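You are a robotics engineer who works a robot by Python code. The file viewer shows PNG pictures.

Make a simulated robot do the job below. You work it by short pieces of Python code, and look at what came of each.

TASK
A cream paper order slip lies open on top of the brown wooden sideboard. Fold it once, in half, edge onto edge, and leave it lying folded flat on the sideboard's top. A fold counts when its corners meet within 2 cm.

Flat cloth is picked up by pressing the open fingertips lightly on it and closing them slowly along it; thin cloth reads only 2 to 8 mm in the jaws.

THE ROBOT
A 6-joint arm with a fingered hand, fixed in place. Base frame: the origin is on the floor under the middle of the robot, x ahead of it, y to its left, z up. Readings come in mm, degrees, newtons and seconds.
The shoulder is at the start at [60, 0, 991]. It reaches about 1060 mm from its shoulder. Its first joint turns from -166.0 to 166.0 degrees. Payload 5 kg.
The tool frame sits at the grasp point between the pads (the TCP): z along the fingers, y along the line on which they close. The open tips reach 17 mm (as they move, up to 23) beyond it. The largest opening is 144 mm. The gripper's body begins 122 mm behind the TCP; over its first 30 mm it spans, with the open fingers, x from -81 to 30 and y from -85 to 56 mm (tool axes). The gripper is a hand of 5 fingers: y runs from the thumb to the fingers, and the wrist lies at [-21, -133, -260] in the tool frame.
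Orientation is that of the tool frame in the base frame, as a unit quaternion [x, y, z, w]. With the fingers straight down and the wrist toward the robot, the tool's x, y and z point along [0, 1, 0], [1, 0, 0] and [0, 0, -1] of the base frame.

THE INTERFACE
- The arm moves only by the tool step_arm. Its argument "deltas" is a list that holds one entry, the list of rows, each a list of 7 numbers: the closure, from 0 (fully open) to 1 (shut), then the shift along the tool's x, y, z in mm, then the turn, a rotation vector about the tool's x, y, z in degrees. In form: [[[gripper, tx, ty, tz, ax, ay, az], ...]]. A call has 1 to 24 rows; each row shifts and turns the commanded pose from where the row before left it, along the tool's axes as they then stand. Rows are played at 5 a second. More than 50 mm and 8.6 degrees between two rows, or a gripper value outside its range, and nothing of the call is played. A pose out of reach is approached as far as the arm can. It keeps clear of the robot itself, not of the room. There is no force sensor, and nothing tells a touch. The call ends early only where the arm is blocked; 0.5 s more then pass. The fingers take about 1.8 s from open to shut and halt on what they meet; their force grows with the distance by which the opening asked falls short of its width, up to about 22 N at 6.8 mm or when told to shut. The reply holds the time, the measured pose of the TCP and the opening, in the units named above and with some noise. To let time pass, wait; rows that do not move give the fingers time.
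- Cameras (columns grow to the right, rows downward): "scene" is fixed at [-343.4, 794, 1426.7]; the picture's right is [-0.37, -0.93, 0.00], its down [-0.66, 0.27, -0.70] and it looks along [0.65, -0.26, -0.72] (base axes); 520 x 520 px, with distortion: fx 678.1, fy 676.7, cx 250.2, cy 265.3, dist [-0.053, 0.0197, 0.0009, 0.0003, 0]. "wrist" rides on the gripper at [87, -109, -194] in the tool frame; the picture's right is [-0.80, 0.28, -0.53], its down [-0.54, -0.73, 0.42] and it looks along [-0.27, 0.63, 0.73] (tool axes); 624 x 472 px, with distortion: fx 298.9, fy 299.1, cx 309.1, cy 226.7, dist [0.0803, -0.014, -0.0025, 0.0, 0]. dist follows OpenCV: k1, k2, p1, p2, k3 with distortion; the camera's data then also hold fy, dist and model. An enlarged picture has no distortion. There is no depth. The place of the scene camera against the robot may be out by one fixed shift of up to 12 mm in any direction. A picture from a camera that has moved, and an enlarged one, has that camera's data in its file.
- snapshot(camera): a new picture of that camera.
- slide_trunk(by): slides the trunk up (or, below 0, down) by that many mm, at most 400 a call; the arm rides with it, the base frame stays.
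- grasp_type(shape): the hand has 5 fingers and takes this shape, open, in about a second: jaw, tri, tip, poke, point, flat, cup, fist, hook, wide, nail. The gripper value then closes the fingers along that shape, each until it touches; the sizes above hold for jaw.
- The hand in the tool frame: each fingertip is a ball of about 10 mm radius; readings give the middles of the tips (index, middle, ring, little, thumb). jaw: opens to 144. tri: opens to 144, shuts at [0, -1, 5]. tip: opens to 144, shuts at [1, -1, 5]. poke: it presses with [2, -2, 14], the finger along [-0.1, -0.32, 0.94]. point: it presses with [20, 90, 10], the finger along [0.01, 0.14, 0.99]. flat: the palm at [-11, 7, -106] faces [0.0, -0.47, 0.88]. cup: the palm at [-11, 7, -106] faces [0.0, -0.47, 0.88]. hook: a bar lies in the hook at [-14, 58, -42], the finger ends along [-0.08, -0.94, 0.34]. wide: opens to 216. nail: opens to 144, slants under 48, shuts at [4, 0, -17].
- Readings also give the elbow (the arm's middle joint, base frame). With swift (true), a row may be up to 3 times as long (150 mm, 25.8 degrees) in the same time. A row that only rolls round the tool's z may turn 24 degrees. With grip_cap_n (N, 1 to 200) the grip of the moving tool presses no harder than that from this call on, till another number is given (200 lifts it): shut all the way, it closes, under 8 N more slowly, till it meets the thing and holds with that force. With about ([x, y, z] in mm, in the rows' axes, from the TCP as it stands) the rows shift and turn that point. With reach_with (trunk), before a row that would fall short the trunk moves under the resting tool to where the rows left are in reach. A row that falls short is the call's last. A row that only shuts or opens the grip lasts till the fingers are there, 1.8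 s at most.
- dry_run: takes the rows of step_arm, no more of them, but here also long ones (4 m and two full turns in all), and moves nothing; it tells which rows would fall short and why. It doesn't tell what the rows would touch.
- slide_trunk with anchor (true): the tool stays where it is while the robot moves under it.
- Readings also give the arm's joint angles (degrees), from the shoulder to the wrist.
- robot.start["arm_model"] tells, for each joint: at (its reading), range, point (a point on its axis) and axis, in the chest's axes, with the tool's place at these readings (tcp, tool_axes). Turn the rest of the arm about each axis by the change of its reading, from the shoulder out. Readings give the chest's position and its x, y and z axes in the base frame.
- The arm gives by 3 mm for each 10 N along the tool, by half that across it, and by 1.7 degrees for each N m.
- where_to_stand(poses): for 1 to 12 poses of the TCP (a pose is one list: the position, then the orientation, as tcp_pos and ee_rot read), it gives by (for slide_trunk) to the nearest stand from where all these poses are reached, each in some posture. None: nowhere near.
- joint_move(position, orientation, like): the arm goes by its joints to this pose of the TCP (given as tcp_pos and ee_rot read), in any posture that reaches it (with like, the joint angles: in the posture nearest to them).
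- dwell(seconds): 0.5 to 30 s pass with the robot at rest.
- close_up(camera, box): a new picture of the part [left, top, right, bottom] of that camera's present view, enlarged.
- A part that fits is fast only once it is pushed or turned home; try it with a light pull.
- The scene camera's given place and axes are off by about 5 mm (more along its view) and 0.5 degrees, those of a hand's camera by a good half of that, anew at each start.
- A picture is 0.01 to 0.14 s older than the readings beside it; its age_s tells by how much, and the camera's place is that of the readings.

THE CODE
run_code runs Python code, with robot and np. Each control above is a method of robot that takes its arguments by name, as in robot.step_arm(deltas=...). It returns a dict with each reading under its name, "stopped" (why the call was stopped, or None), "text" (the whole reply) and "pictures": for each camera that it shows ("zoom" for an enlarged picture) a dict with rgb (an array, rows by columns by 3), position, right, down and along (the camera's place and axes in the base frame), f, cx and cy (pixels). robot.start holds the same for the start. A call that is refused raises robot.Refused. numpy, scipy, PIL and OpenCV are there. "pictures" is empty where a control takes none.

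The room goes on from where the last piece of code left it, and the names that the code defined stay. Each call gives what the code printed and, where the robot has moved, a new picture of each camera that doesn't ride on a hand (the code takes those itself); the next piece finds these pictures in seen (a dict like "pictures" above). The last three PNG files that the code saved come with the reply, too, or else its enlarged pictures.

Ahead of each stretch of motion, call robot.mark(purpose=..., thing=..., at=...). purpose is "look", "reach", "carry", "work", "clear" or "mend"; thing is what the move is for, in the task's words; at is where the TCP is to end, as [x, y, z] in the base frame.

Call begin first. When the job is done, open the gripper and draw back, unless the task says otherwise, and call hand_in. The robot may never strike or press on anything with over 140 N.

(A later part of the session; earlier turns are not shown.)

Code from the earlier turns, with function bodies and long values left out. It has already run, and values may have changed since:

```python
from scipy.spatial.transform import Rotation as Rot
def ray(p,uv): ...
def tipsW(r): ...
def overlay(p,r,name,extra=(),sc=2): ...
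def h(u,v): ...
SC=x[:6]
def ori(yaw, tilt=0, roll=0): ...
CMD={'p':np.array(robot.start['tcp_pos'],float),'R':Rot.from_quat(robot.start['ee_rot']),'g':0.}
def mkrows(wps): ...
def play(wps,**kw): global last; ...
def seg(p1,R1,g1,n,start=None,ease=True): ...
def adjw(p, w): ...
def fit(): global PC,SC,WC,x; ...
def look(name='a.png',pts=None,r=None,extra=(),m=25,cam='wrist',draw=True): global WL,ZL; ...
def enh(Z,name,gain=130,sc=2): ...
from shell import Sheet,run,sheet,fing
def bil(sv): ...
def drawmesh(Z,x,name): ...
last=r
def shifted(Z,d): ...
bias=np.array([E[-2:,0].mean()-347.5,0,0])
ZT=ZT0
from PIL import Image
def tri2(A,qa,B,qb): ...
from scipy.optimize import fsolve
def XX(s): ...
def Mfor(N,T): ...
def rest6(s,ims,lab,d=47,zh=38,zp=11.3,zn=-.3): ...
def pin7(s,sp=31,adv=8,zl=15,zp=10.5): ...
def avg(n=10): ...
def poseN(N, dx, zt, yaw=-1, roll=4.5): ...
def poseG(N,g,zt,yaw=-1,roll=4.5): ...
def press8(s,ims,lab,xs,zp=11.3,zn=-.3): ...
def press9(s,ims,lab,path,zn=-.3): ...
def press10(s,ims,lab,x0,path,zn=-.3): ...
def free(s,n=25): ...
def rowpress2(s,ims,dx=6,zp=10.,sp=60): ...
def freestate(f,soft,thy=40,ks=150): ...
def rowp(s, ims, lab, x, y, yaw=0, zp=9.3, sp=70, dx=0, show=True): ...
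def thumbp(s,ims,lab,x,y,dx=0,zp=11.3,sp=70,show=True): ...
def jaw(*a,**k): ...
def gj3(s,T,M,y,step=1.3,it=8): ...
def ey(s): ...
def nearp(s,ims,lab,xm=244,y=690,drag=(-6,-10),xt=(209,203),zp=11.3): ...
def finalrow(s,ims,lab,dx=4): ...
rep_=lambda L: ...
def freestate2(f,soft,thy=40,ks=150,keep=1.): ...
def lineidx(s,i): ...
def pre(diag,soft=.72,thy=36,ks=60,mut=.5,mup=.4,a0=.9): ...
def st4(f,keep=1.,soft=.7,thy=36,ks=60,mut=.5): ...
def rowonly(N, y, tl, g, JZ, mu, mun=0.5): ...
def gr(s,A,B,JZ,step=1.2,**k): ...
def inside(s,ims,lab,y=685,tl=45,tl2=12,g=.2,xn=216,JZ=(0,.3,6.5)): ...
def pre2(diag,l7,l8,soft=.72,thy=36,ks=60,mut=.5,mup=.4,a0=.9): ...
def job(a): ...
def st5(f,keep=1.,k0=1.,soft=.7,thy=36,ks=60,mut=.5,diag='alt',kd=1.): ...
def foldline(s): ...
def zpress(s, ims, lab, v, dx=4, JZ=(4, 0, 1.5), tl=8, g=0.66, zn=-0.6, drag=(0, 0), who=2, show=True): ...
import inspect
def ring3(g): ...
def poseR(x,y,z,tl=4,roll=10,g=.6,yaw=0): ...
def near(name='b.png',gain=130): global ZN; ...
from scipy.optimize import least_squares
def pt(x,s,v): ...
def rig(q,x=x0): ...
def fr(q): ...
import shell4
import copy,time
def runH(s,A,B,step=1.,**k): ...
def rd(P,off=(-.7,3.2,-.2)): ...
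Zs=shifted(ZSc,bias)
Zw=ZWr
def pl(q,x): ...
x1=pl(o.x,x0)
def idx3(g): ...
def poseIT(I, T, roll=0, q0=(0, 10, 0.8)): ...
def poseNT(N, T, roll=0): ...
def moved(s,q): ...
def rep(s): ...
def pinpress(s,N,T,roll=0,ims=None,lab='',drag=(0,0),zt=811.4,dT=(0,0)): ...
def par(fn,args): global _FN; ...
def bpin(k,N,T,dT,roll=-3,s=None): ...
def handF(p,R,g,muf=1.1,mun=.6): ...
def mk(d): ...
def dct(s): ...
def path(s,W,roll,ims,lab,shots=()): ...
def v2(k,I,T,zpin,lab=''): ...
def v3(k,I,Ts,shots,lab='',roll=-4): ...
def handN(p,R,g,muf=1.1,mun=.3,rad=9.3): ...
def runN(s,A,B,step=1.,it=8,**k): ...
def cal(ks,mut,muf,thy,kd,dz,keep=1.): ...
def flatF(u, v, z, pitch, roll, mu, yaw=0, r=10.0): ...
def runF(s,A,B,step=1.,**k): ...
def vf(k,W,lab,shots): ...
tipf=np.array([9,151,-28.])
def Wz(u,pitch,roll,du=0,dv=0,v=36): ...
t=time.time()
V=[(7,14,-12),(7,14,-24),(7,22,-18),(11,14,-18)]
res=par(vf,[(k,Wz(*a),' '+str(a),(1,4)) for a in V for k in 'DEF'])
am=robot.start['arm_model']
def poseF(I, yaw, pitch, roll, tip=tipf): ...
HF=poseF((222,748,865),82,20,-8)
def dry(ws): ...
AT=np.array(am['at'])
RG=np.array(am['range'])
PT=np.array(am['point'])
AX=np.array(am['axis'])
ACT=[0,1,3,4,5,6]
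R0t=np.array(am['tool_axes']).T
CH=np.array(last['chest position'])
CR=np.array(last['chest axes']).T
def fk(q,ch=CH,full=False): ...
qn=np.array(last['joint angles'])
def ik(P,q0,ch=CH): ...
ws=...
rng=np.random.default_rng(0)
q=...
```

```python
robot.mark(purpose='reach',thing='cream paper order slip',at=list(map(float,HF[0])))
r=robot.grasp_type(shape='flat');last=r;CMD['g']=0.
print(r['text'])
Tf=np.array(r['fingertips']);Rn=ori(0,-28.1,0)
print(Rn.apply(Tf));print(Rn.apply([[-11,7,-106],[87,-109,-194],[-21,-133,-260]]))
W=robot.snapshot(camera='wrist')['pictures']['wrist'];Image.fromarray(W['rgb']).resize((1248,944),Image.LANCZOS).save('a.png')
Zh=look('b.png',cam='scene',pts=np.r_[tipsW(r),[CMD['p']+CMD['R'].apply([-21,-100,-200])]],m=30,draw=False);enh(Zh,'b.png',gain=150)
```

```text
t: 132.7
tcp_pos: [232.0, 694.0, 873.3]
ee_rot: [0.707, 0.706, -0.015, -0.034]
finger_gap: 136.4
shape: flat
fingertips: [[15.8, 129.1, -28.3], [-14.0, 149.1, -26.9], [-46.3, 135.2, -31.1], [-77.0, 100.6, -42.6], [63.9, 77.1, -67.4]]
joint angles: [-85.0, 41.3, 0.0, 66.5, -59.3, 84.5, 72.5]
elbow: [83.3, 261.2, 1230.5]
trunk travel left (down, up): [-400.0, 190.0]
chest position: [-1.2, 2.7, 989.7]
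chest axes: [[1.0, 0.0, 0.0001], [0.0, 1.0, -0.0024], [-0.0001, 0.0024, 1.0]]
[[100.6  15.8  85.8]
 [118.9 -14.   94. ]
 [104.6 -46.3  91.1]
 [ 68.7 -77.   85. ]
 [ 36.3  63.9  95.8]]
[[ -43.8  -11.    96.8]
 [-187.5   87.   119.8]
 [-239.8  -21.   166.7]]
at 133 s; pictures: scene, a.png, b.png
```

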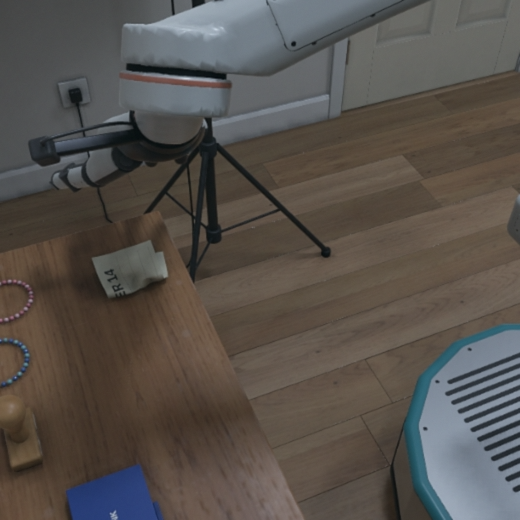

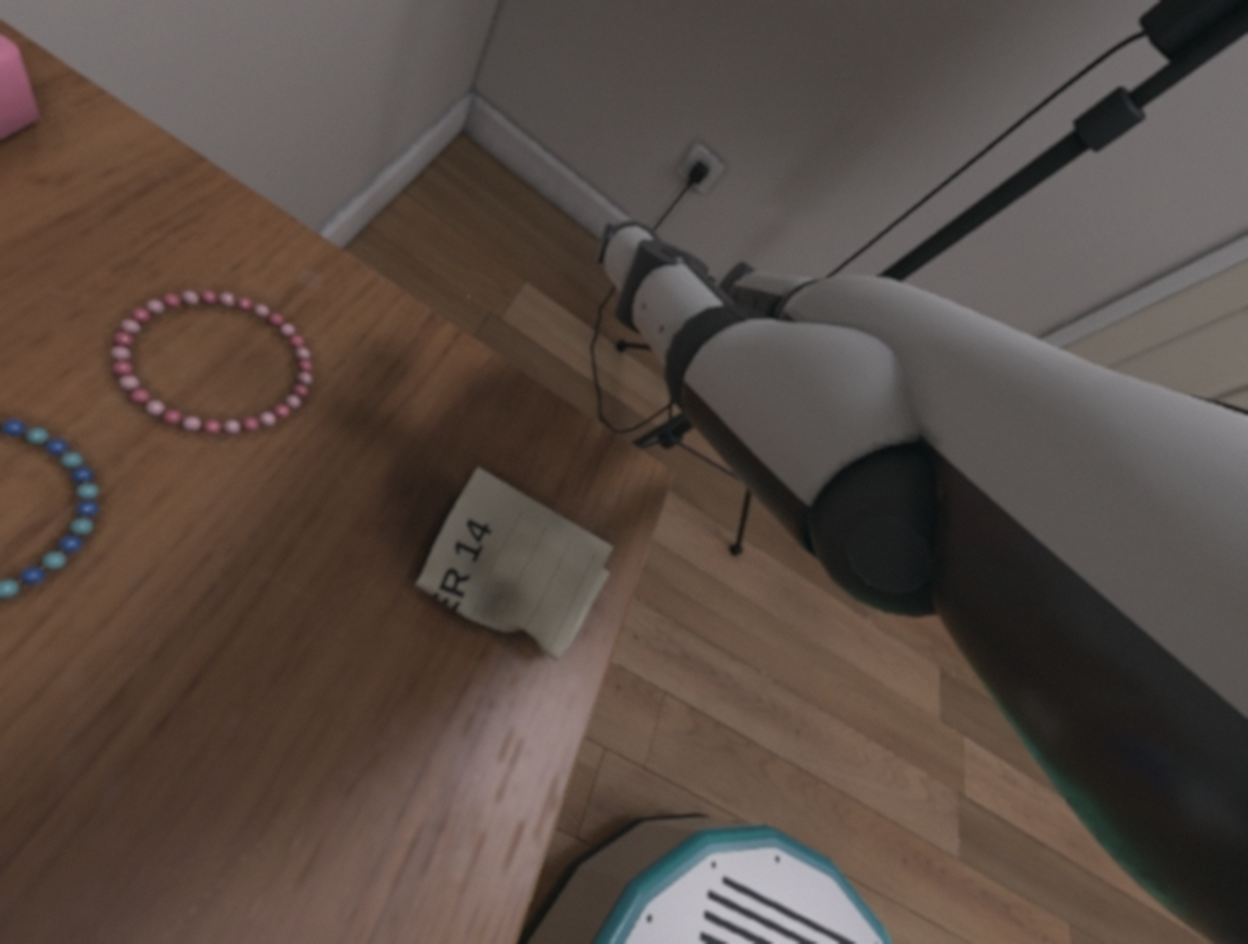

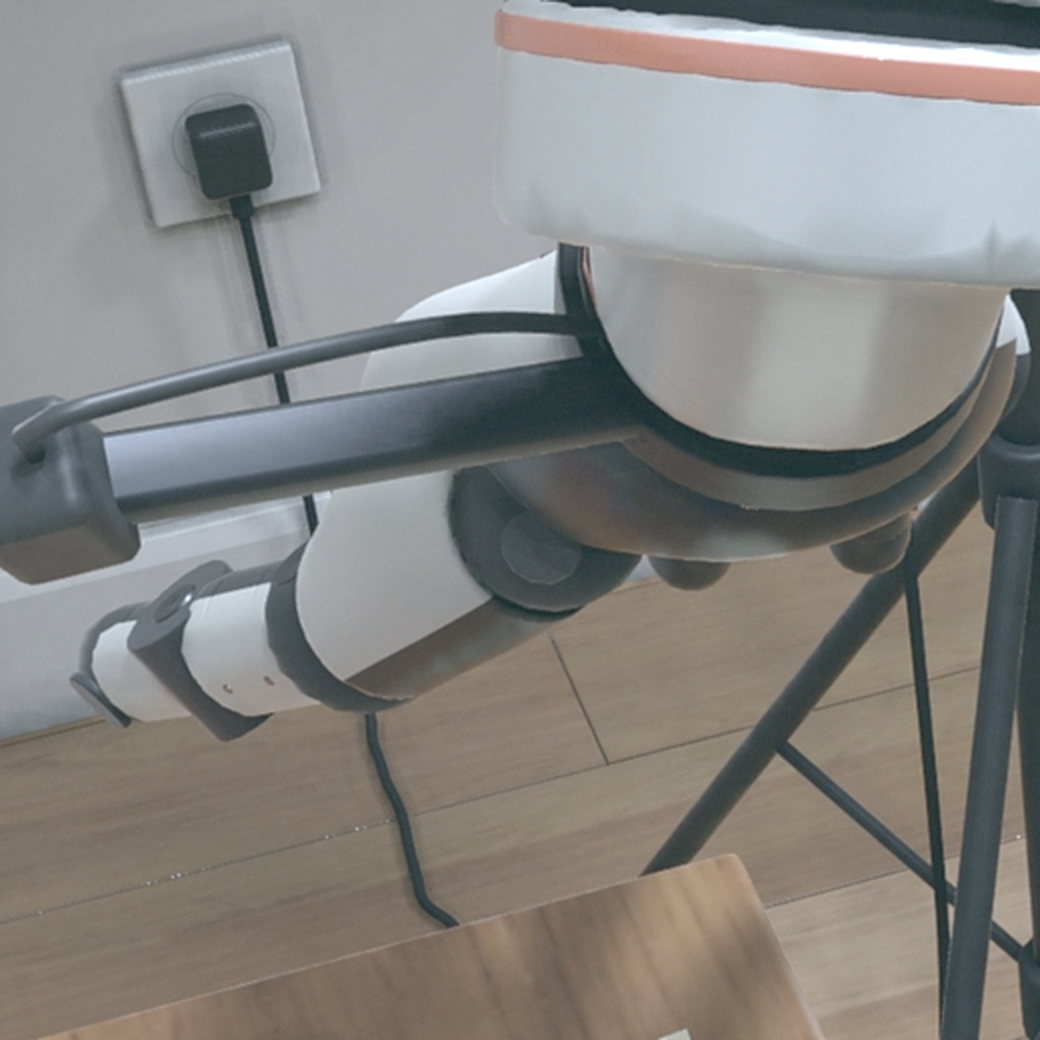

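```python
tipf=Tf[0].copy()
def poseF(I,yaw,pitch,roll,tip=None):
    R=Rot.from_euler('z',yaw,degrees=True)*Rot.from_euler('y',pitch,degrees=True)*Rot.from_euler('x',roll,degrees=True)*ori(0,-28.1,0)
    return np.array(I,float)-R.apply(tipf if tip is None else tip),R,0.
HF=poseF((221,742,858),77,6,-4)
print(HF[0],HF[0]+HF[1].apply(Tf))
qe,e=ik(HF,[-72,22,0,119,-10,-25,10]);print(qe,e)
body=np.array([[x,y,z] for x in(-82,34) for y,z in((-74,-130),(-74,-184),(56,-122),(-130,-200))]+[[87,-130,-180],[110,-109,-194]])
qn=np.array(last['joint angles'])
for a in np.linspace(0,1,11):
    p,R,pts=fk(qn+(qe-qn)*a,full=True);T=p+R.apply(Tf);B=p+R.apply(body);b=B[B[:,2].argmin()]
    print(round(a,1),'index',T[0].round(),'little',T[3].round(),'thumb',T[4].round(),'low body',b.round(),'wrist',pts[4].round())
```

```text
[217.7 631.1 784.5] [[221.  742.  858. ]
 [253.7 754.2 866.3]
 [282.1 733.1 867.2]
 [304.3 690.9 867. ]
 [159.3 691.3 871.3]]
[-74.   22.9   0.  124.3   5.8 -30.6   4.4] 4.271054562418136e-13
0.0 index [363. 707. 893.] little [335. 614. 906.] thumb [314. 754. 937.] low body [296. 607. 989.] wrist [ 117.  664. 1141.]
0.1 index [348. 734. 860.] little [341. 638. 877.] thumb [292. 771. 906.] low body [308. 625. 961.] wrist [ 128.  648. 1122.]
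0.2 index [325. 756. 833.] little [339. 660. 850.] thumb [265. 781. 880.] low body [313. 642. 935.] wrist [ 139.  630. 1103.]
0.3 index [300. 772. 812.] little [331. 681. 827.] thumb [238. 786. 862.] low body [312. 656. 913.] wrist [ 148.  609. 1085.]
0.4 index [274. 784. 800.] little [321. 698. 811.] thumb [211. 784. 851.] low body [307. 667. 895.] wrist [ 156.  587. 1067.]
0.5 index [251. 790. 796.] little [309. 712. 802.] thumb [189. 779. 847.] low body [300. 674. 885.] wrist [ 163.  562. 1050.]
0.6 index [232. 792. 800.] little [300. 721. 802.] thumb [171. 768. 848.] low body [294. 676. 881.] wrist [ 169.  535. 1033.]
0.7 index [220. 788. 810.] little [295. 724. 809.] thumb [160. 754. 852.] low body [239. 553. 884.] wrist [ 173.  507. 1017.]
0.8 index [215. 778. 824.] little [294. 721. 824.] thumb [154. 737. 858.] low body [247. 539. 879.] wrist [ 176.  477. 1003.]
0.9 index [215. 763. 840.] little [297. 710. 843.] thumb [154. 716. 865.] low body [256. 522. 879.] wrist [178. 446. 989.]
1.0 index [221. 742. 858.] little [304. 691. 867.] thumb [159. 691. 871.] low body [153. 525. 875.] wrist [177. 413. 977.]
at 133 s; pictures: none, as the robot has not moved
```

```python
def jpath(qa,qb,za,zb,n,bump=0):
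    out=[];Q=[]
    for i in range(1,n+1):
        s=i/n;s=.5*s+.5*(3*s*s-2*s**3);q=qa+(qb-qa)*s;zt=za+(zb-za)*s+bump*np.sin(np.pi*s)
        def f(d):
            qq=q.copy();qq[1]+=d[0];p,R=fk(qq);return [(p+R.apply(tipf))[2]-zt]
        q[1]+=fsolve(f,[0])[0];p,R=fk(q);out.append((p,R,0.));Q.append(q)
    return out,np.array(Q)
p0,Ra=fk(qn);w,Q=jpath(qn,qe,(p0+Ra.apply(tipf))[2],858,16,8)
# blend out the model's small offset at the start
dp=CMD['p']-p0;dR=(CMD['R']*Ra.inv()).as_rotvec()
w=[(p+dp*(1-(i+1)/16),Rot.from_rotvec(dR*(1-(i+1)/16))*R,0.) for i,(p,R,g) in enumerate(w)]
rows=np.array(mkrows(w));print(np.linalg.norm(rows[:,1:4],axis=1),np.linalg.norm(rows[:,4:],axis=1))
for (p,R,g),q in zip(w,Q):
    T=p+R.apply(Tf);print(q.round(),T[0].round(),T[:,2].min().round(),(p+R.apply(body))[:,2].min().round())
r=dry(w)
r=dry(w+[poseF((221,742,812),77,6,-4),poseF((221,742,812),77,16,-4),poseF((221,742,812),77,-15,-4)])
```

```text
code216:7: RuntimeWarning: The iteration is not making good progress, as measured by the 
 improvement from the last ten iterations.
  q[1]+=fsolve(f,[0])[0];p,R=fk(q);out.append((p,R,0.));Q.append(q)
[ 4.2  5.3  6.2  7.   7.7  8.6  9.4 10.4 11.3 12.4 13.5 14.4 15.  14.9 13.8 11.7] [4.7 5.9 6.8 7.4 7.7 7.7 7.5 7.1 6.5 5.9 5.4 4.9 4.4 4.  3.5 2.8]
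[-85.  40.   0.  69. -57.  80.  70.] [358. 719. 891.] 887.0 989.0
[-84.  38.   0.  71. -54.  75.  67.] [351. 734. 891.] 886.0 988.0
[-83.  36.   0.  75. -50.  68.  63.] [340. 750. 890.] 885.0 987.0
[-83.  33.   0.  78. -46.  61.  59.] [326. 766. 889.] 883.0 984.0
[-82.  31.   0.  82. -42.  53.  54.] [309. 781. 888.] 881.0 980.0
[-81.  29.   0.  86. -37.  45.  49.] [290. 793. 887.] 879.0 974.0
[-80.  27.   0.  91. -32.  36.  44.] [271. 801. 885.] 877.0 967.0
[-80.  26.   0.  95. -27.  27.  38.] [254. 806. 882.] 874.0 959.0
[-79.  25.   0. 100. -22.  18.  33.] [239. 807. 879.] 872.0 952.0
[-78.  24.   0. 104. -17.   9.  28.] [228. 803. 876.] 869.0 940.0
[-77.  24.   0. 109. -12.   1.  23.] [220. 796. 873.] 868.0 925.0
[-76.  23.   0. 113.  -7.  -7.  18.] [216. 787. 869.] 867.0 912.0
[-76.  23.   0. 116.  -3. -15.  14.] [216. 775. 866.] 866.0 902.0
[-75.  23.   0. 119.   0. -21.  10.] [217. 763. 863.] 863.0 893.0
[-74.  23.   0. 122.   3. -26.   7.] [219. 752. 860.] 860.0 883.0
[-74.  23.   0. 124.   6. -31.   4.] [221. 742. 858.] 858.0 875.0
every row is in reach
fingertips at the last pose, as now bent (base frame): [[221.0, 745.0, 858.0], [255.0, 756.0, 866.0], [282.0, 735.0, 867.0], [304.0, 692.0, 867.0], [161.0, 694.0, 871.0]]
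every row is in reach
fingertips at the last pose, as now bent (base frame): [[221.0, 745.0, 813.0], [254.0, 753.0, 826.0], [281.0, 732.0, 822.0], [304.0, 692.0, 809.0], [160.0, 694.0, 802.0]]
at 133 s; pictures: scene
```

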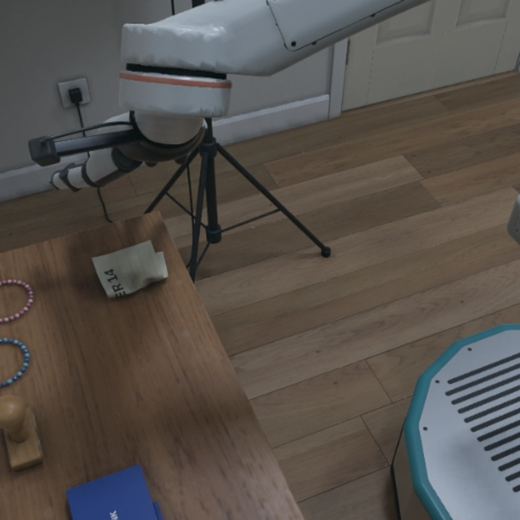

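```python
robot.mark(purpose='reach',thing='cream paper order slip',at=list(map(float,HF[0])))
play(w);print(last['joint angles'],tipsW(last),last['fingertips'])
W=robot.snapshot(camera='wrist')['pictures']['wrist'];Image.fromarray(W['rgb']).resize((1248,944),Image.LANCZOS).save('a.png')
Zh=look('b.png',cam='scene',pts=np.array([[160,620,800],[160,770,800],[280,620,880],[280,770,880.]]),m=5,draw=False);enh(Zh,'b.png',gain=150)
```

```text
t 136.4 tcp [217.1, 633.3, 784.7] err [-0.6  2.2  0.2] [-0.3  0.2  0.2] gap 0.4 g 0.0 stopped None
   index [16.9, 137.1, -35.4] thumb [57.8, 79.8, -66.8] | world [220.2 748.8 868.3] [165.6 694.5 872.9]
[-74.0, 23.2, 0.0, 124.3, 5.9, -31.5, 5.1] [[220.2 748.8 868.3]
 [256.4 755.2 868.8]
 [282.1 737.2 871.7]
 [305.5 695.1 877.7]
 [165.6 694.5 872.9]] [[16.9, 137.1, -35.4], [-17.0, 149.6, -28.4], [-46.2, 139.0, -33.9], [-78.6, 107.2, -51.2], [57.8, 79.8, -66.8]]
at 136 s; pictures: scene, a.png, b.png
```

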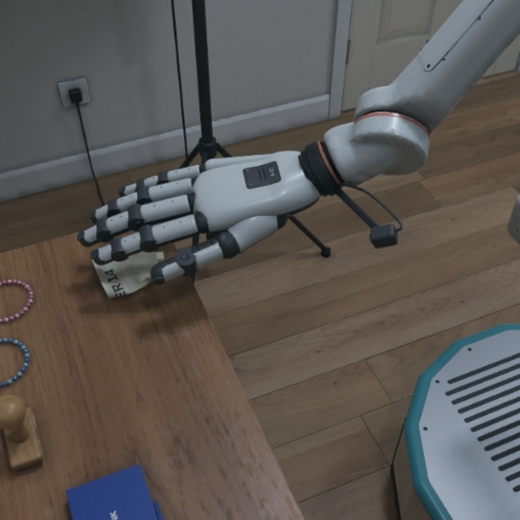

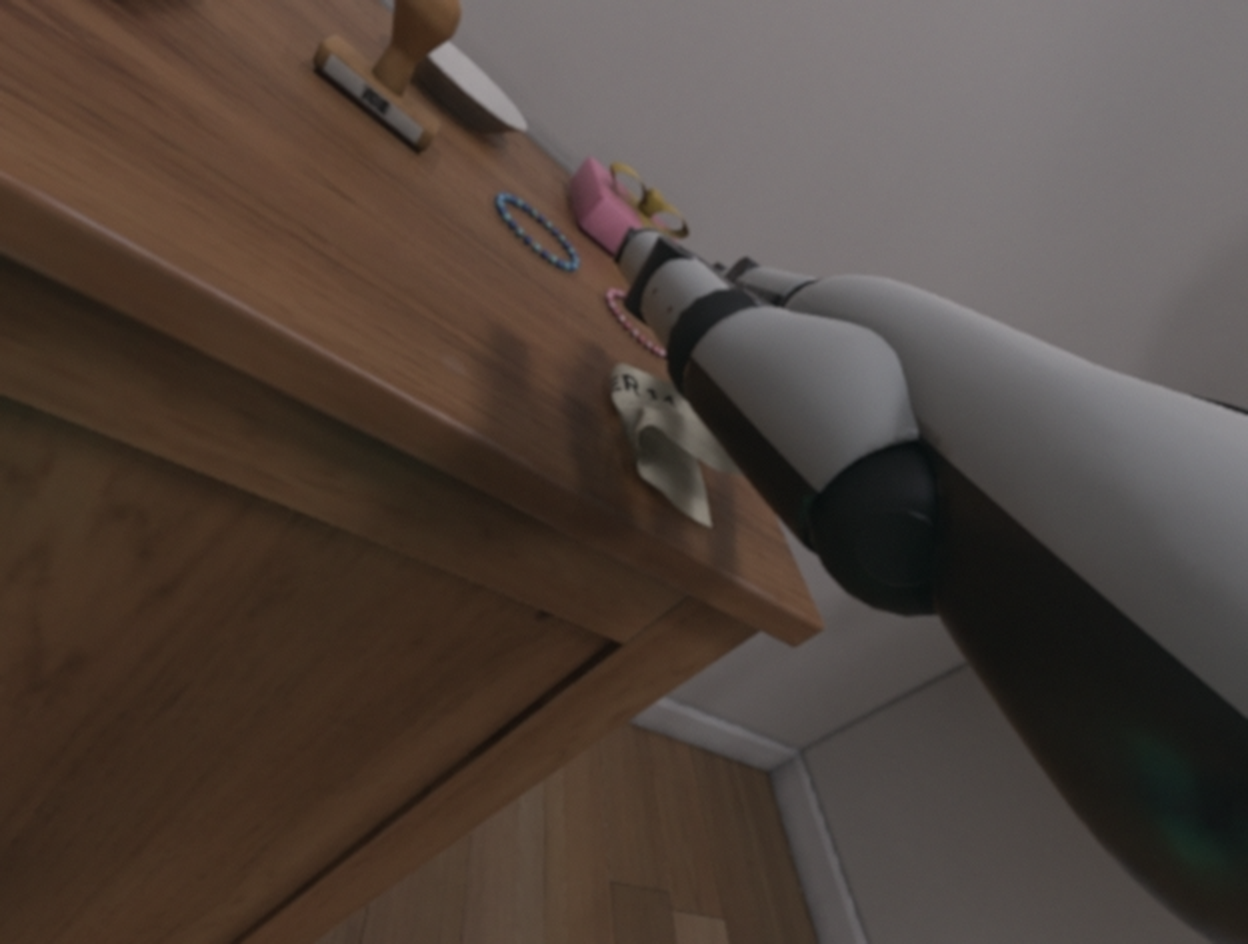

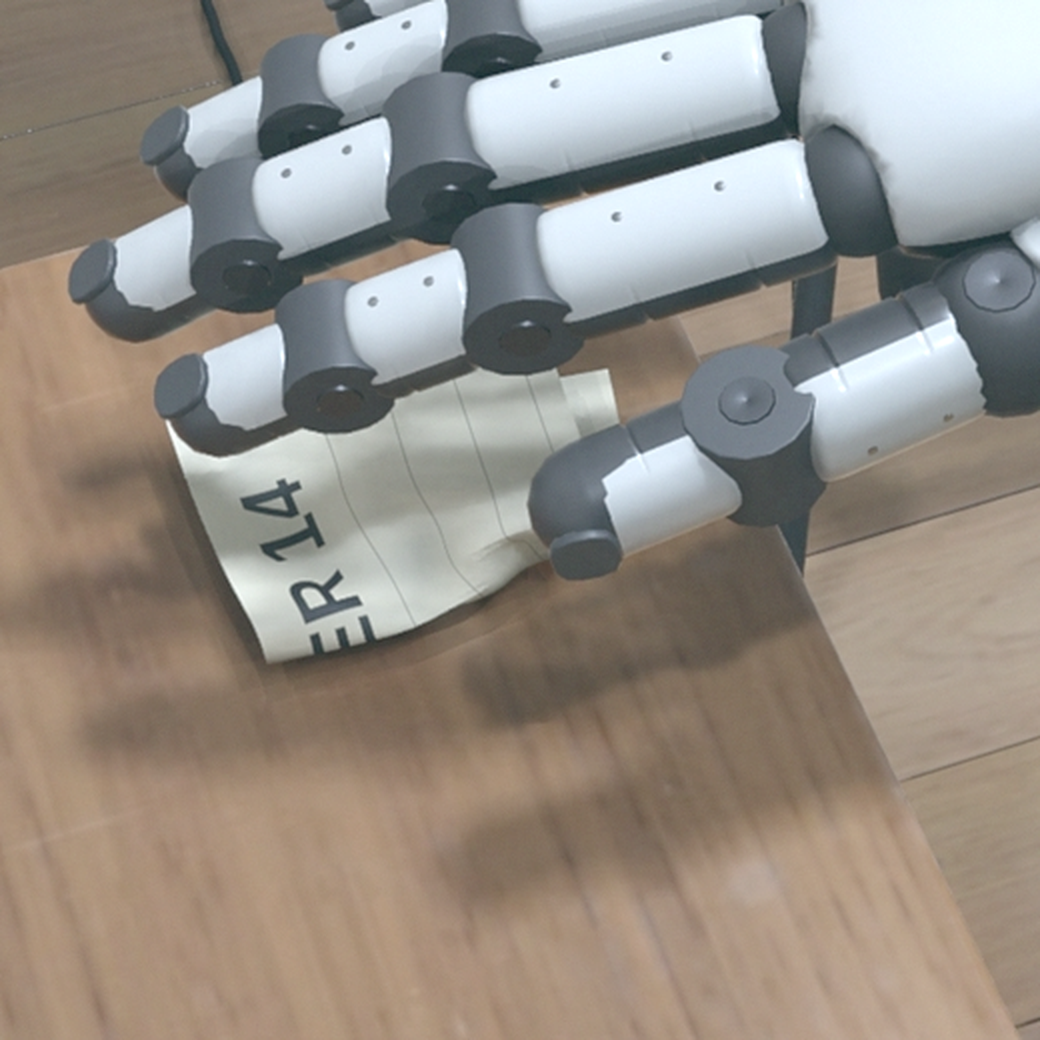

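```python
Tf=np.array(last['fingertips']);tipf=Tf[0].copy();print(Rn.apply(Tf))
Zhs=shifted(Zh,bias)
Rr=Rot.from_quat(last['ee_rot']);pr=np.array(last['tcp_pos'])
def toPalm(X):return Rn.apply(Rr.inv().apply(X-pr))
for nm,q in [('DIP',(338,398)),('PIP',(524,337)),('MCP',(845,190)),('mDIP',(247,275)),('mPIP',(447,200)),('nail',(180,385)),('thIP',(747,400)),('thMCP',(1000,280))]:
    o,d=ray(Zhs,h(*q));o2=toPalm(o);d2=toPalm(o+d)-o2
    print(nm,[(o2+d2*(n-o2[2])/d2[2]).round(1).tolist() for n in(92,95.7,100,105,110)])
pbox=np.array([[200,670,800],[200,755,800],[275,665,800],[275,755,835],[200,670,835],[275,670,835.]])
ZP_=look('a.png',cam='wrist',pts=pbox,m=4,draw=False);enh(ZP_,'a.png',gain=130)
drawmesh(ZP_,x1,'c.png')
overlay(Zhs,last,'b.png')
```

```text
[[104.3  16.9  95.8]
 [118.6 -17.   95.5]
 [106.6 -46.2  95.4]
 [ 70.4 -78.6  95.7]
 [ 38.9  57.8  96.5]]
DIP [[82.2, 15.1, 92.0], [81.4, 18.4, 95.7], [80.5, 22.3, 100.0], [79.4, 26.9, 105.0], [78.4, 31.4, 110.0]]
PIP [[47.4, 8.8, 92.0], [46.8, 12.2, 95.7], [46.2, 16.2, 100.0], [45.4, 20.7, 105.0], [44.7, 25.3, 110.0]]
MCP [[-15.0, -12.6, 92.0], [-15.1, -9.1, 95.7], [-15.3, -5.0, 100.0], [-15.5, -0.2, 105.0], [-15.7, 4.5, 110.0]]
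mDIP [[97.9, -19.7, 92.0], [97.1, -16.1, 95.7], [96.0, -11.9, 100.0], [94.9, -7.1, 105.0], [93.7, -2.3, 110.0]]
mPIP [[59.4, -29.3, 92.0], [58.8, -25.6, 95.7], [58.1, -21.4, 100.0], [57.2, -16.5, 105.0], [56.4, -11.6, 110.0]]
nail [[111.1, 4.7, 92.0], [110.1, 8.1, 95.7], [109.0, 12.1, 100.0], [107.7, 16.7, 105.0], [106.4, 21.3, 110.0]]
thIP [[8.5, 34.0, 92.0], [8.2, 37.2, 95.7], [7.8, 41.0, 100.0], [7.4, 45.3, 105.0], [7.0, 49.7, 110.0]]
thMCP [[-40.2, 16.9, 92.0], [-40.2, 20.2, 95.7], [-40.2, 24.1, 100.0], [-40.2, 28.6, 105.0], [-40.2, 33.1, 110.0]]
at 136 s; pictures: a.png, c.png, b.png
```

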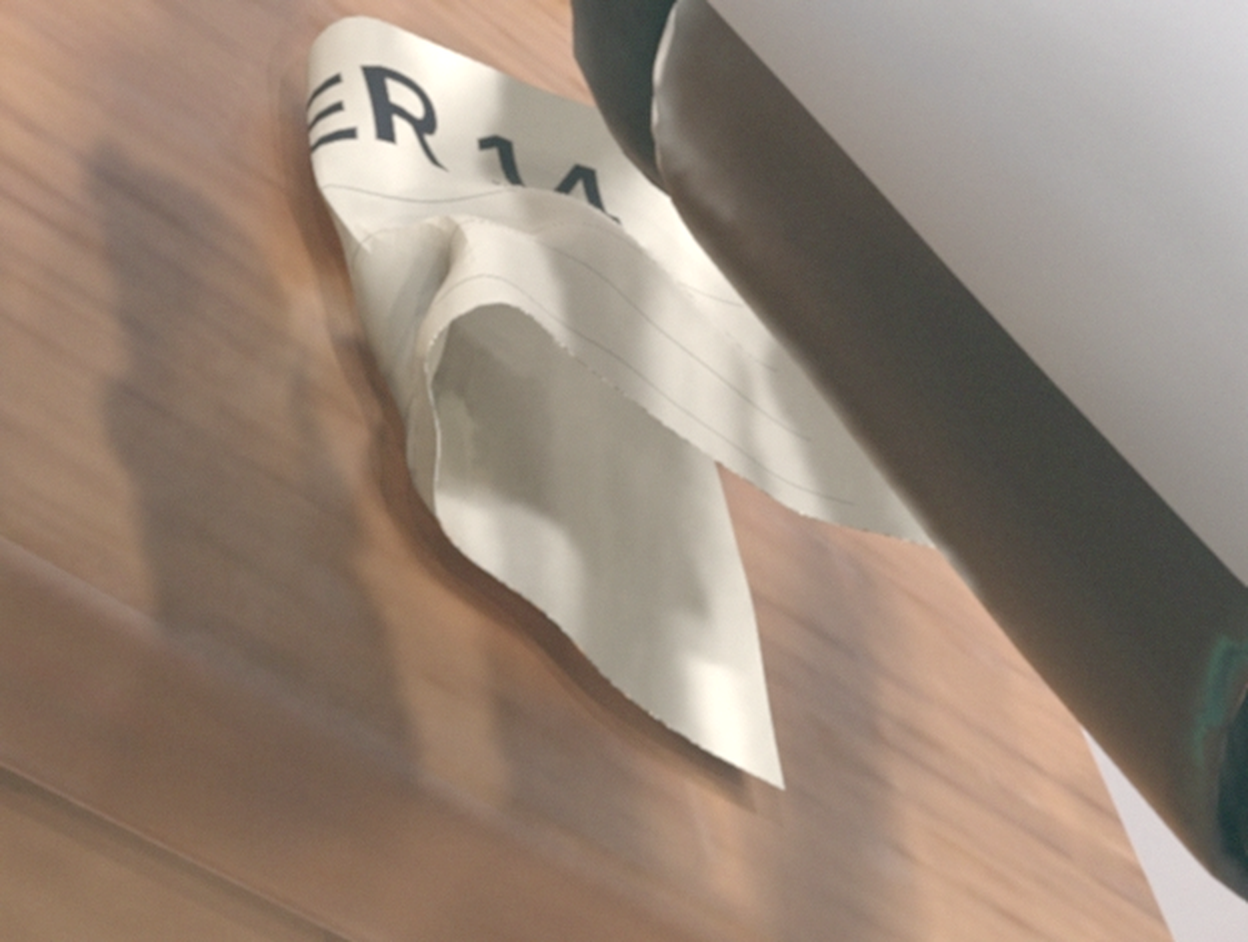

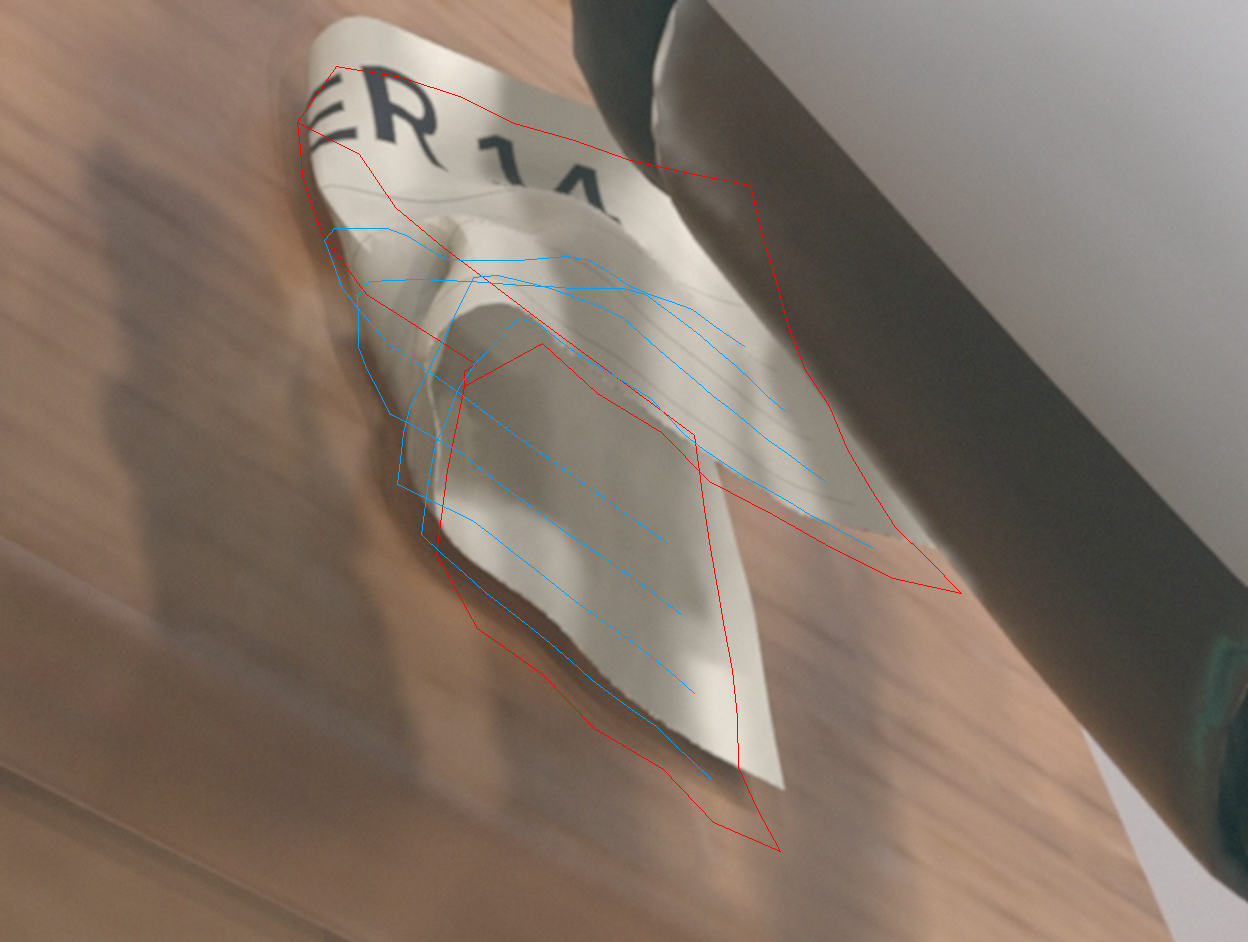

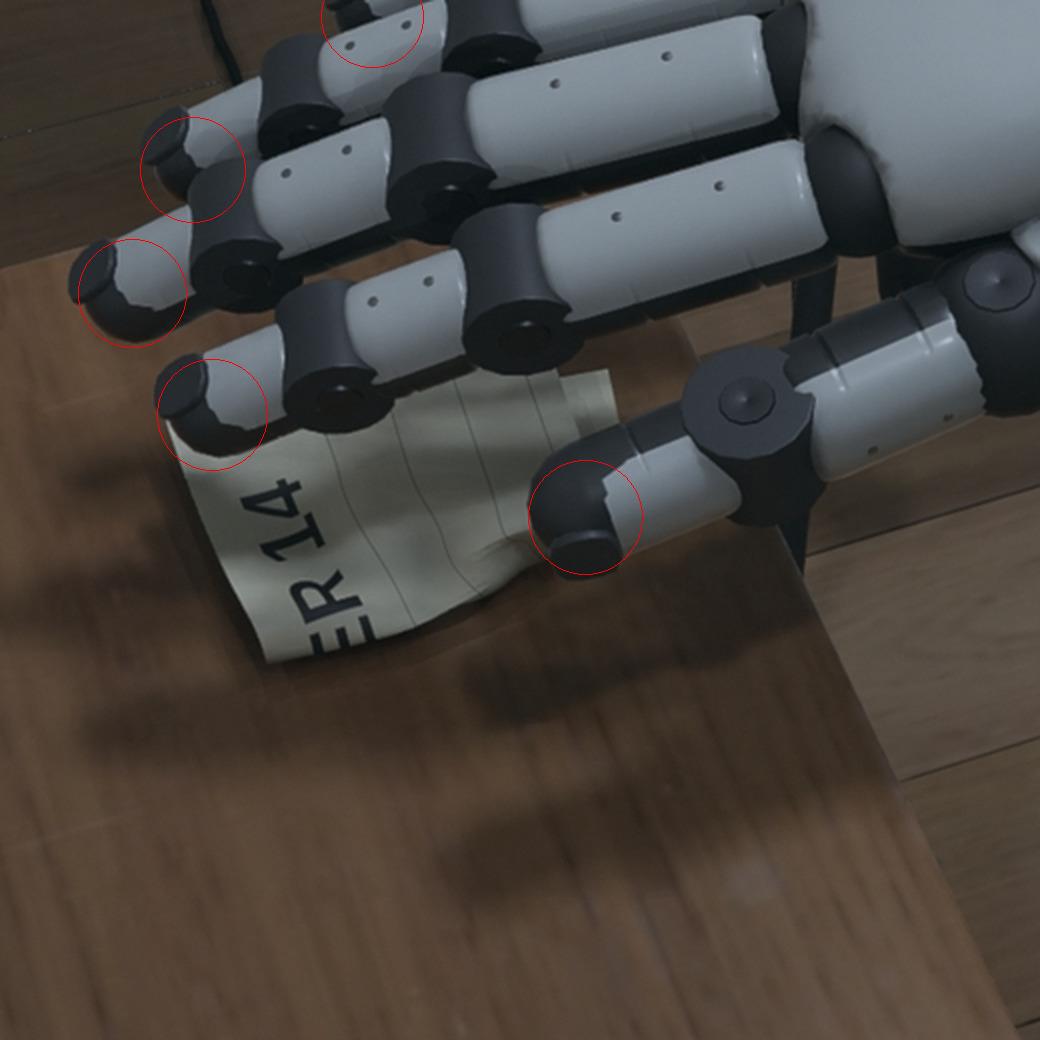

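```python
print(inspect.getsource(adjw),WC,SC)
Z3=ZP_
T3={'bot near':((783,789),(790,212),(938,437)),'Etop end':((341,78),(357,603),(425,497)),'Ebot end':((356,134),(432,573),(489,524)),'R tail':((442,167),(398,509),(516,448)),'l-32 end':((852,502),None,(893,384)),'l-18 end':((810,439),(557,202),(819,342)),'l-4 end':((778,371),(459,234),(747,298))}
for k,(a,b,c) in T3.items():
    print(k,'end/scene',tri2(Z3,a,Zs,b) if b else None,'end/wrist',tri2(Z3,a,Zw,c),'wrist/scene',tri2(Zw,c,Zs,b) if b else None)
W=robot.snapshot(camera='wrist')['pictures']['wrist'];Wa=adjw(W,WC)
overlay(Wa,None,'a.png',extra=[np.array([x,648,ZT]) for x in np.arange(60,351,29)]+[np.array([349.5,y,ZT]) for y in(680,720)])
```

```text
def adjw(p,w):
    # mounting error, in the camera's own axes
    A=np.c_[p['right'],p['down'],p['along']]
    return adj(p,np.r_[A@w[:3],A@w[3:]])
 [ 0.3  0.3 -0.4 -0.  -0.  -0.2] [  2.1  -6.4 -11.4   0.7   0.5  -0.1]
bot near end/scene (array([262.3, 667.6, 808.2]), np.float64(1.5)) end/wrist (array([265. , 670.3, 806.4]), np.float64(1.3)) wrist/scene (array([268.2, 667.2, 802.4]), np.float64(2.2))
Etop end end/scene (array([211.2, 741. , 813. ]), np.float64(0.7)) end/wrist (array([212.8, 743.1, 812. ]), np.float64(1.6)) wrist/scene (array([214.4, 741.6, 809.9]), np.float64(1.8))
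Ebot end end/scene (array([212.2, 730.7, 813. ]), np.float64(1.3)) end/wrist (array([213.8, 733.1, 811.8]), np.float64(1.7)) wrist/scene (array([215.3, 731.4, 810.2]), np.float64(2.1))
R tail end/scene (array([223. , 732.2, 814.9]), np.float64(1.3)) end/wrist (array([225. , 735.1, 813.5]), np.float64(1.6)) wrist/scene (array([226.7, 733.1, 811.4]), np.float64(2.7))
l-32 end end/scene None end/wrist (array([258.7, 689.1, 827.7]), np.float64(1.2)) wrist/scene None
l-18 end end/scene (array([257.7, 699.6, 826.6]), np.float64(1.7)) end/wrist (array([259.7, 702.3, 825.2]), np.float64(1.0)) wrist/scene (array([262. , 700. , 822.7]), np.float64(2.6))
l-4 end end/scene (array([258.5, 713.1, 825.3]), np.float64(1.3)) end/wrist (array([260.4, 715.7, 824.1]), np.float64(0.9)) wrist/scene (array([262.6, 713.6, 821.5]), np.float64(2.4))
at 136 s; pictures: a.png
```

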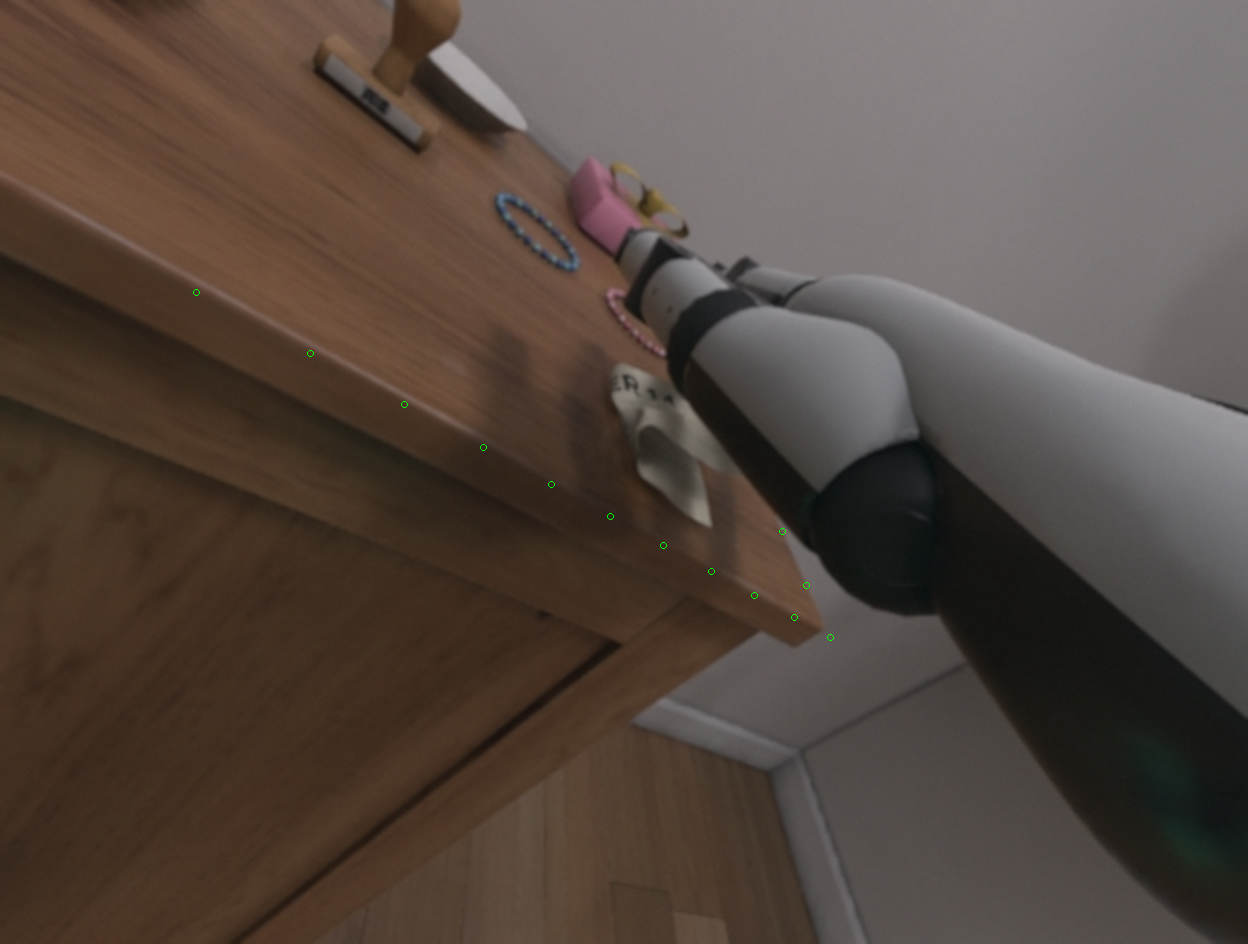

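```python
import scipy.sparse as sp_, scipy.linalg as sl_
def projN(Z,X):
    d=X-np.array(Z['position']);A=np.c_[Z['right'],Z['down'],Z['along']];c=d@A
    u=np.c_[Z['f']*c[:,0]/c[:,2]+Z['cx'],Z['f']*c[:,1]/c[:,2]+Z['cy']]
    J=np.stack([(A[:,0][None]-A[:,2][None]*(c[:,0]/c[:,2])[:,None]),(A[:,1][None]-A[:,2][None]*(c[:,1]/c[:,2])[:,None])],1)
    return u,J,c[:,2]/Z['f']
def fitm(Zl,pts,curves,X0,soft=(6,7,8,9),it=40,wb=1.,ws=.25,we=5.,cs=2.,ground=True):
    S=shell4.Sheet();S.x=X0.copy();S.th0=np.zeros(len(S.H));S.th0[lineidx(S,8)]=1.5;S.th0[lineidx(S,9)]=1
    th_ref=S.ang(X0);S.th0=th_ref.copy();w=np.full(len(S.H),wb)
    for i in soft:w[lineidx(S,i)]=ws*wb
    x=X0.copy();n=len(x);C=np.zeros((len(Zl),3));N=3*n+3*len(Zl)
    for k in range(it):
        J=[];R=[]
        def add(M,G,r,ci=None):
            row=np.zeros(N);row[:3*n]=(M[:,None]*G[None]).ravel()
            if ci is not None:row[3*n+3*ci:3*n+3*ci+3]=-G
            J.append(row);R.append(r)
        for ci,q,sv in pts:
            Z=shifted(Zl[ci],C[ci]);M=bil([sv])[0];u,G,sc=projN(Z,(M@x)[None]);e=(u[0]-h(*q))*sc[0]
            for a in(0,1):add(M,2*G[0,a],2*e[a],ci)
        for ci,(kind,val,lo,hi),Q in curves:
            Z=shifted(Zl[ci],C[ci]);tt=np.linspace(lo,hi,160);M=bil(np.c_[tt,np.full(160,val)] if kind=='v' else np.c_[np.full(160,val),tt]);u,G,sc=projN(Z,M@x)
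            for q in Q:
                d=u-h(*q);j=int(np.argmin((d**2).sum(1)));tg=u[min(j+1,159)]-u[max(j-1,0)];tg/=np.linalg.norm(tg)+1e-9;nn=np.array([-tg[1],tg[0]]);e=d[j]@nn*sc[j];ww=1.5/np.sqrt(1+(e/1.5)**2)
                add(M[j],ww*(nn@G[j]),ww*e,ci)
        J=[np.array(J)];R=[np.array(R)];nobs=len(R[0])
        d=x[S.E[:,0]]-x[S.E[:,1]];l=np.linalg.norm(d,axis=1);u=d/l[:,None];A=np.zeros((len(l),N))
        for a in range(3):A[np.arange(len(l)),3*S.E[:,0]+a]=u[:,a];A[np.arange(len(l)),3*S.E[:,1]+a]=-u[:,a]
        J.append(we*A);R.append(we*(l-S.l0))
        th,G=S.ang(x,True);S.th0=th.copy();A=np.zeros((len(th),N))
        for b in range(4):
            for a in range(3):A[np.arange(len(th)),3*S.H[:,b]+a]+=G[:,b,a]
        ww=w/np.sqrt(np.sqrt(1+(th/.3)**2));J.append(ww[:,None]*A);R.append(ww*(th-.3*th_ref))
        i=np.nonzero(x[:,2]<ZT+.6)[0];A=np.zeros((len(i),N));A[np.arange(len(i)),3*i+2]=3;J.append(A);R.append(3*(x[i,2]-ZT-.6))
        A=np.zeros((3*len(Zl),N));A[:,3*n:]=np.eye(3*len(Zl))/cs*2;J.append(A);R.append(C.ravel()/cs*2)
        Jm=np.vstack(J);Rm=np.concatenate(R);g=Jm.T@Rm
        if ground:g[2:3*n:3]+=.004
        dx=-np.linalg.solve(Jm.T@Jm+.02*np.eye(N),g);dx*=min(1,1./np.abs(dx).max());x=x+dx[:3*n].reshape(-1,3);C+=dx[3*n:].reshape(-1,3)
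    print('rms obs',np.sqrt((R[0]**2).mean()).round(2),'edge',np.abs(l-S.l0).max().round(2),'cam',C.round(1).tolist());return x,C
Zl=[Z3,Zs,Zw]
ptsO=[(0,(783,789),(-63.5,-38.1)),(1,(790,212),(-63.5,-38.1)),(2,(938,437),(-63.5,-38.1)),(1,(136,268),(63.5,38.1)),(2,(545,121),(63.5,38.1)),(2,(947,360),(63.5,-38.1)),
 (0,(852,502),(56,-32)),(2,(893,384),(56,-32)),(0,(810,439),(56,-18.3)),(1,(557,202),(56,-18.3)),(2,(819,342),(56,-18.3)),(0,(778,371),(56,-4.6)),(1,(459,234),(56,-4.6)),(2,(747,298),(56,-4.6)),(1,(362,267),(56,9.1)),(2,(672,256),(56,9.1)),
 (0,(341,78),(5.3,27.2)),(1,(357,603),(5.3,27.2)),(2,(425,497),(5.3,27.2)),(0,(356,134),(5.3,17)),(1,(432,573),(5.3,17)),(2,(489,524),(5.3,17))]
cur=[(0,('v',-38.1,-63.5,63.5),[(745,765),(700,742),(655,714),(600,672),(555,622),(510,590),(470,560),(445,535),(436,500),(438,450),(434,400),(428,365),(436,340),(452,320),(480,305),(505,304),(530,318),(565,348),(610,380),(660,420),(716,461),(770,495),(815,518),(870,533),(935,548)]),
 (0,('v',-32,-16,56),[(800,487),(760,463),(700,420),(640,378),(590,343),(545,305),(520,283),(490,275),(465,283),(440,305),(425,335),(412,420)]),
 (0,('v',-18.3,-12,56),[(760,415),(700,368),(660,335),(620,292),(570,258),(460,222),(450,235),(440,275),(400,340),(392,365)]),
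 (0,('v',-4.6,-4,30),[(430,228),(390,232),(360,248)]),(0,('v',9.1,-2,56),[(700,295),(500,185),(440,198),(390,200),(325,185)]),
 (0,('v',38.1,-2,56),[(312,50),(330,25),(360,16),(400,28),(450,52),(500,72),(590,105)]),(0,('s',-63.5,-38,38),[(765,690),(750,600),(735,530),(718,462)]),
 (1,('v',9.1,-1,56),[(385,330),(402,392),(425,440),(455,490),(485,535),(508,588)]),(1,('v',-4.6,-4,56),[(480,300),(498,365),(520,405),(545,450),(560,495),(585,525),(604,543)]),
 (1,('v',-18.3,-14,56),[(580,270),(605,350),(625,415),(641,455),(665,463),(680,475),(695,490)]),(1,('v',-32,-16,56),[(710,325),(730,390),(750,450),(765,468),(790,468)]),
 (1,('v',38.1,-1,63.5),[(160,335),(195,420),(230,500),(265,575),(291,643)]),(1,('s',63.5,-38,38),[(220,252),(300,230),(380,203),(480,172),(572,143)]),
 (1,('v',-38.1,-4,63.5),[(750,310),(775,375),(795,430),(806,455)]),(1,('v',-38.1,-63.5,-10),[(808,300),(825,380),(836,430),(833,447)]),
 (2,('v',9.1,-1,56),[(640,318),(603,385),(580,440),(555,505),(526,572)]),(2,('v',-4.6,-2,56),[(712,365),(675,430),(650,490),(622,550),(610,608)]),(2,('v',-18.3,0,56),[(785,415),(750,490),(715,560),(686,600)]),
 (2,('v',-32,-2,56),[(850,470),(805,570),(752,672)]),(2,('s',63.5,-38,38),[(650,185),(760,250),(860,312)]),(2,('v',38.1,-1,63.5),[(490,205),(440,295),(395,395),(361,468)])]
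t=time.time();x2,C2=fitm(Zl,ptsO,cur,x1+[-1,0,2],it=60);print(time.time()-t)
X=x2.reshape(17,11,3);print(X[0,0],X[0,-1],X[-1,0],X[-1,-1])
for i in range(4,13): print(i,'x',X[i,:,0].round(),'z',(X[i,:,2]-ZT).round())
print('y',X[8,:,1].round(),X[9,:,1].round())
for n_,Z,c in zip('abc',Zl,C2):drawmesh(shifted(Z,c),x2,n_+'.png')
```

```text
rms obs 0.5 edge 0.12 cam [[1.2, -1.0, -0.6], [-0.3, 1.6, -0.5], [-0.9, -0.7, 0.4]]
2.047837495803833
[264.9 668.8 806. ] [275.  744.2 804.6] [265.8 681.8 830.6] [265.7 756.1 828.5]
4 x [233. 235. 236. 237. 238. 239. 240. 241. 242. 243. 244.] z [6. 4. 2. 2. 1. 1. 1. 1. 1. 1. 1.]
5 x [225. 227. 228. 229. 230. 231. 232. 233. 234. 235. 236.] z [6. 4. 2. 1. 1. 1. 1. 1. 1. 1. 1.]
6 x [218. 219. 220. 221. 222. 223. 224. 225. 226. 227. 228.] z [8. 5. 2. 1. 1. 1. 1. 1. 1. 1. 1.]
7 x [214. 214. 218. 215. 215. 216. 216. 217. 218. 219. 220.] z [14. 10.  9.  6.  5.  4.  3.  3.  2.  2.  2.]
8 x [208. 211. 217. 213. 210. 210. 210. 211. 211. 212. 213.] z [19. 17. 17. 14. 11.  9.  7.  7.  6.  6.  5.]
9 x [211. 212. 213. 213. 215. 218. 217. 215. 214. 213. 213.] z [26. 25. 23. 21. 16. 10. 11. 13. 13. 14. 13.]
10 x [219. 219. 220. 221. 222. 224. 224. 223. 222. 221. 220.] z [26. 25. 26. 24. 20. 14. 12. 13. 13. 14. 16.]
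11 x [227. 227. 228. 228. 229. 231. 230. 231. 230. 229. 228.] z [25. 25. 25. 26. 23. 19. 17. 13. 13. 14. 17.]
12 x [235. 235. 236. 236. 237. 237. 237. 237. 238. 237. 236.] z [25. 25. 24. 25. 26. 23. 20. 17. 13. 16. 18.]
y [683. 690. 695. 701. 707. 715. 722. 730. 737. 745. 752.] [683. 691. 698. 705. 711. 715. 723. 730. 738. 745. 753.]
at 136 s; pictures: a.png, b.png, c.png
```

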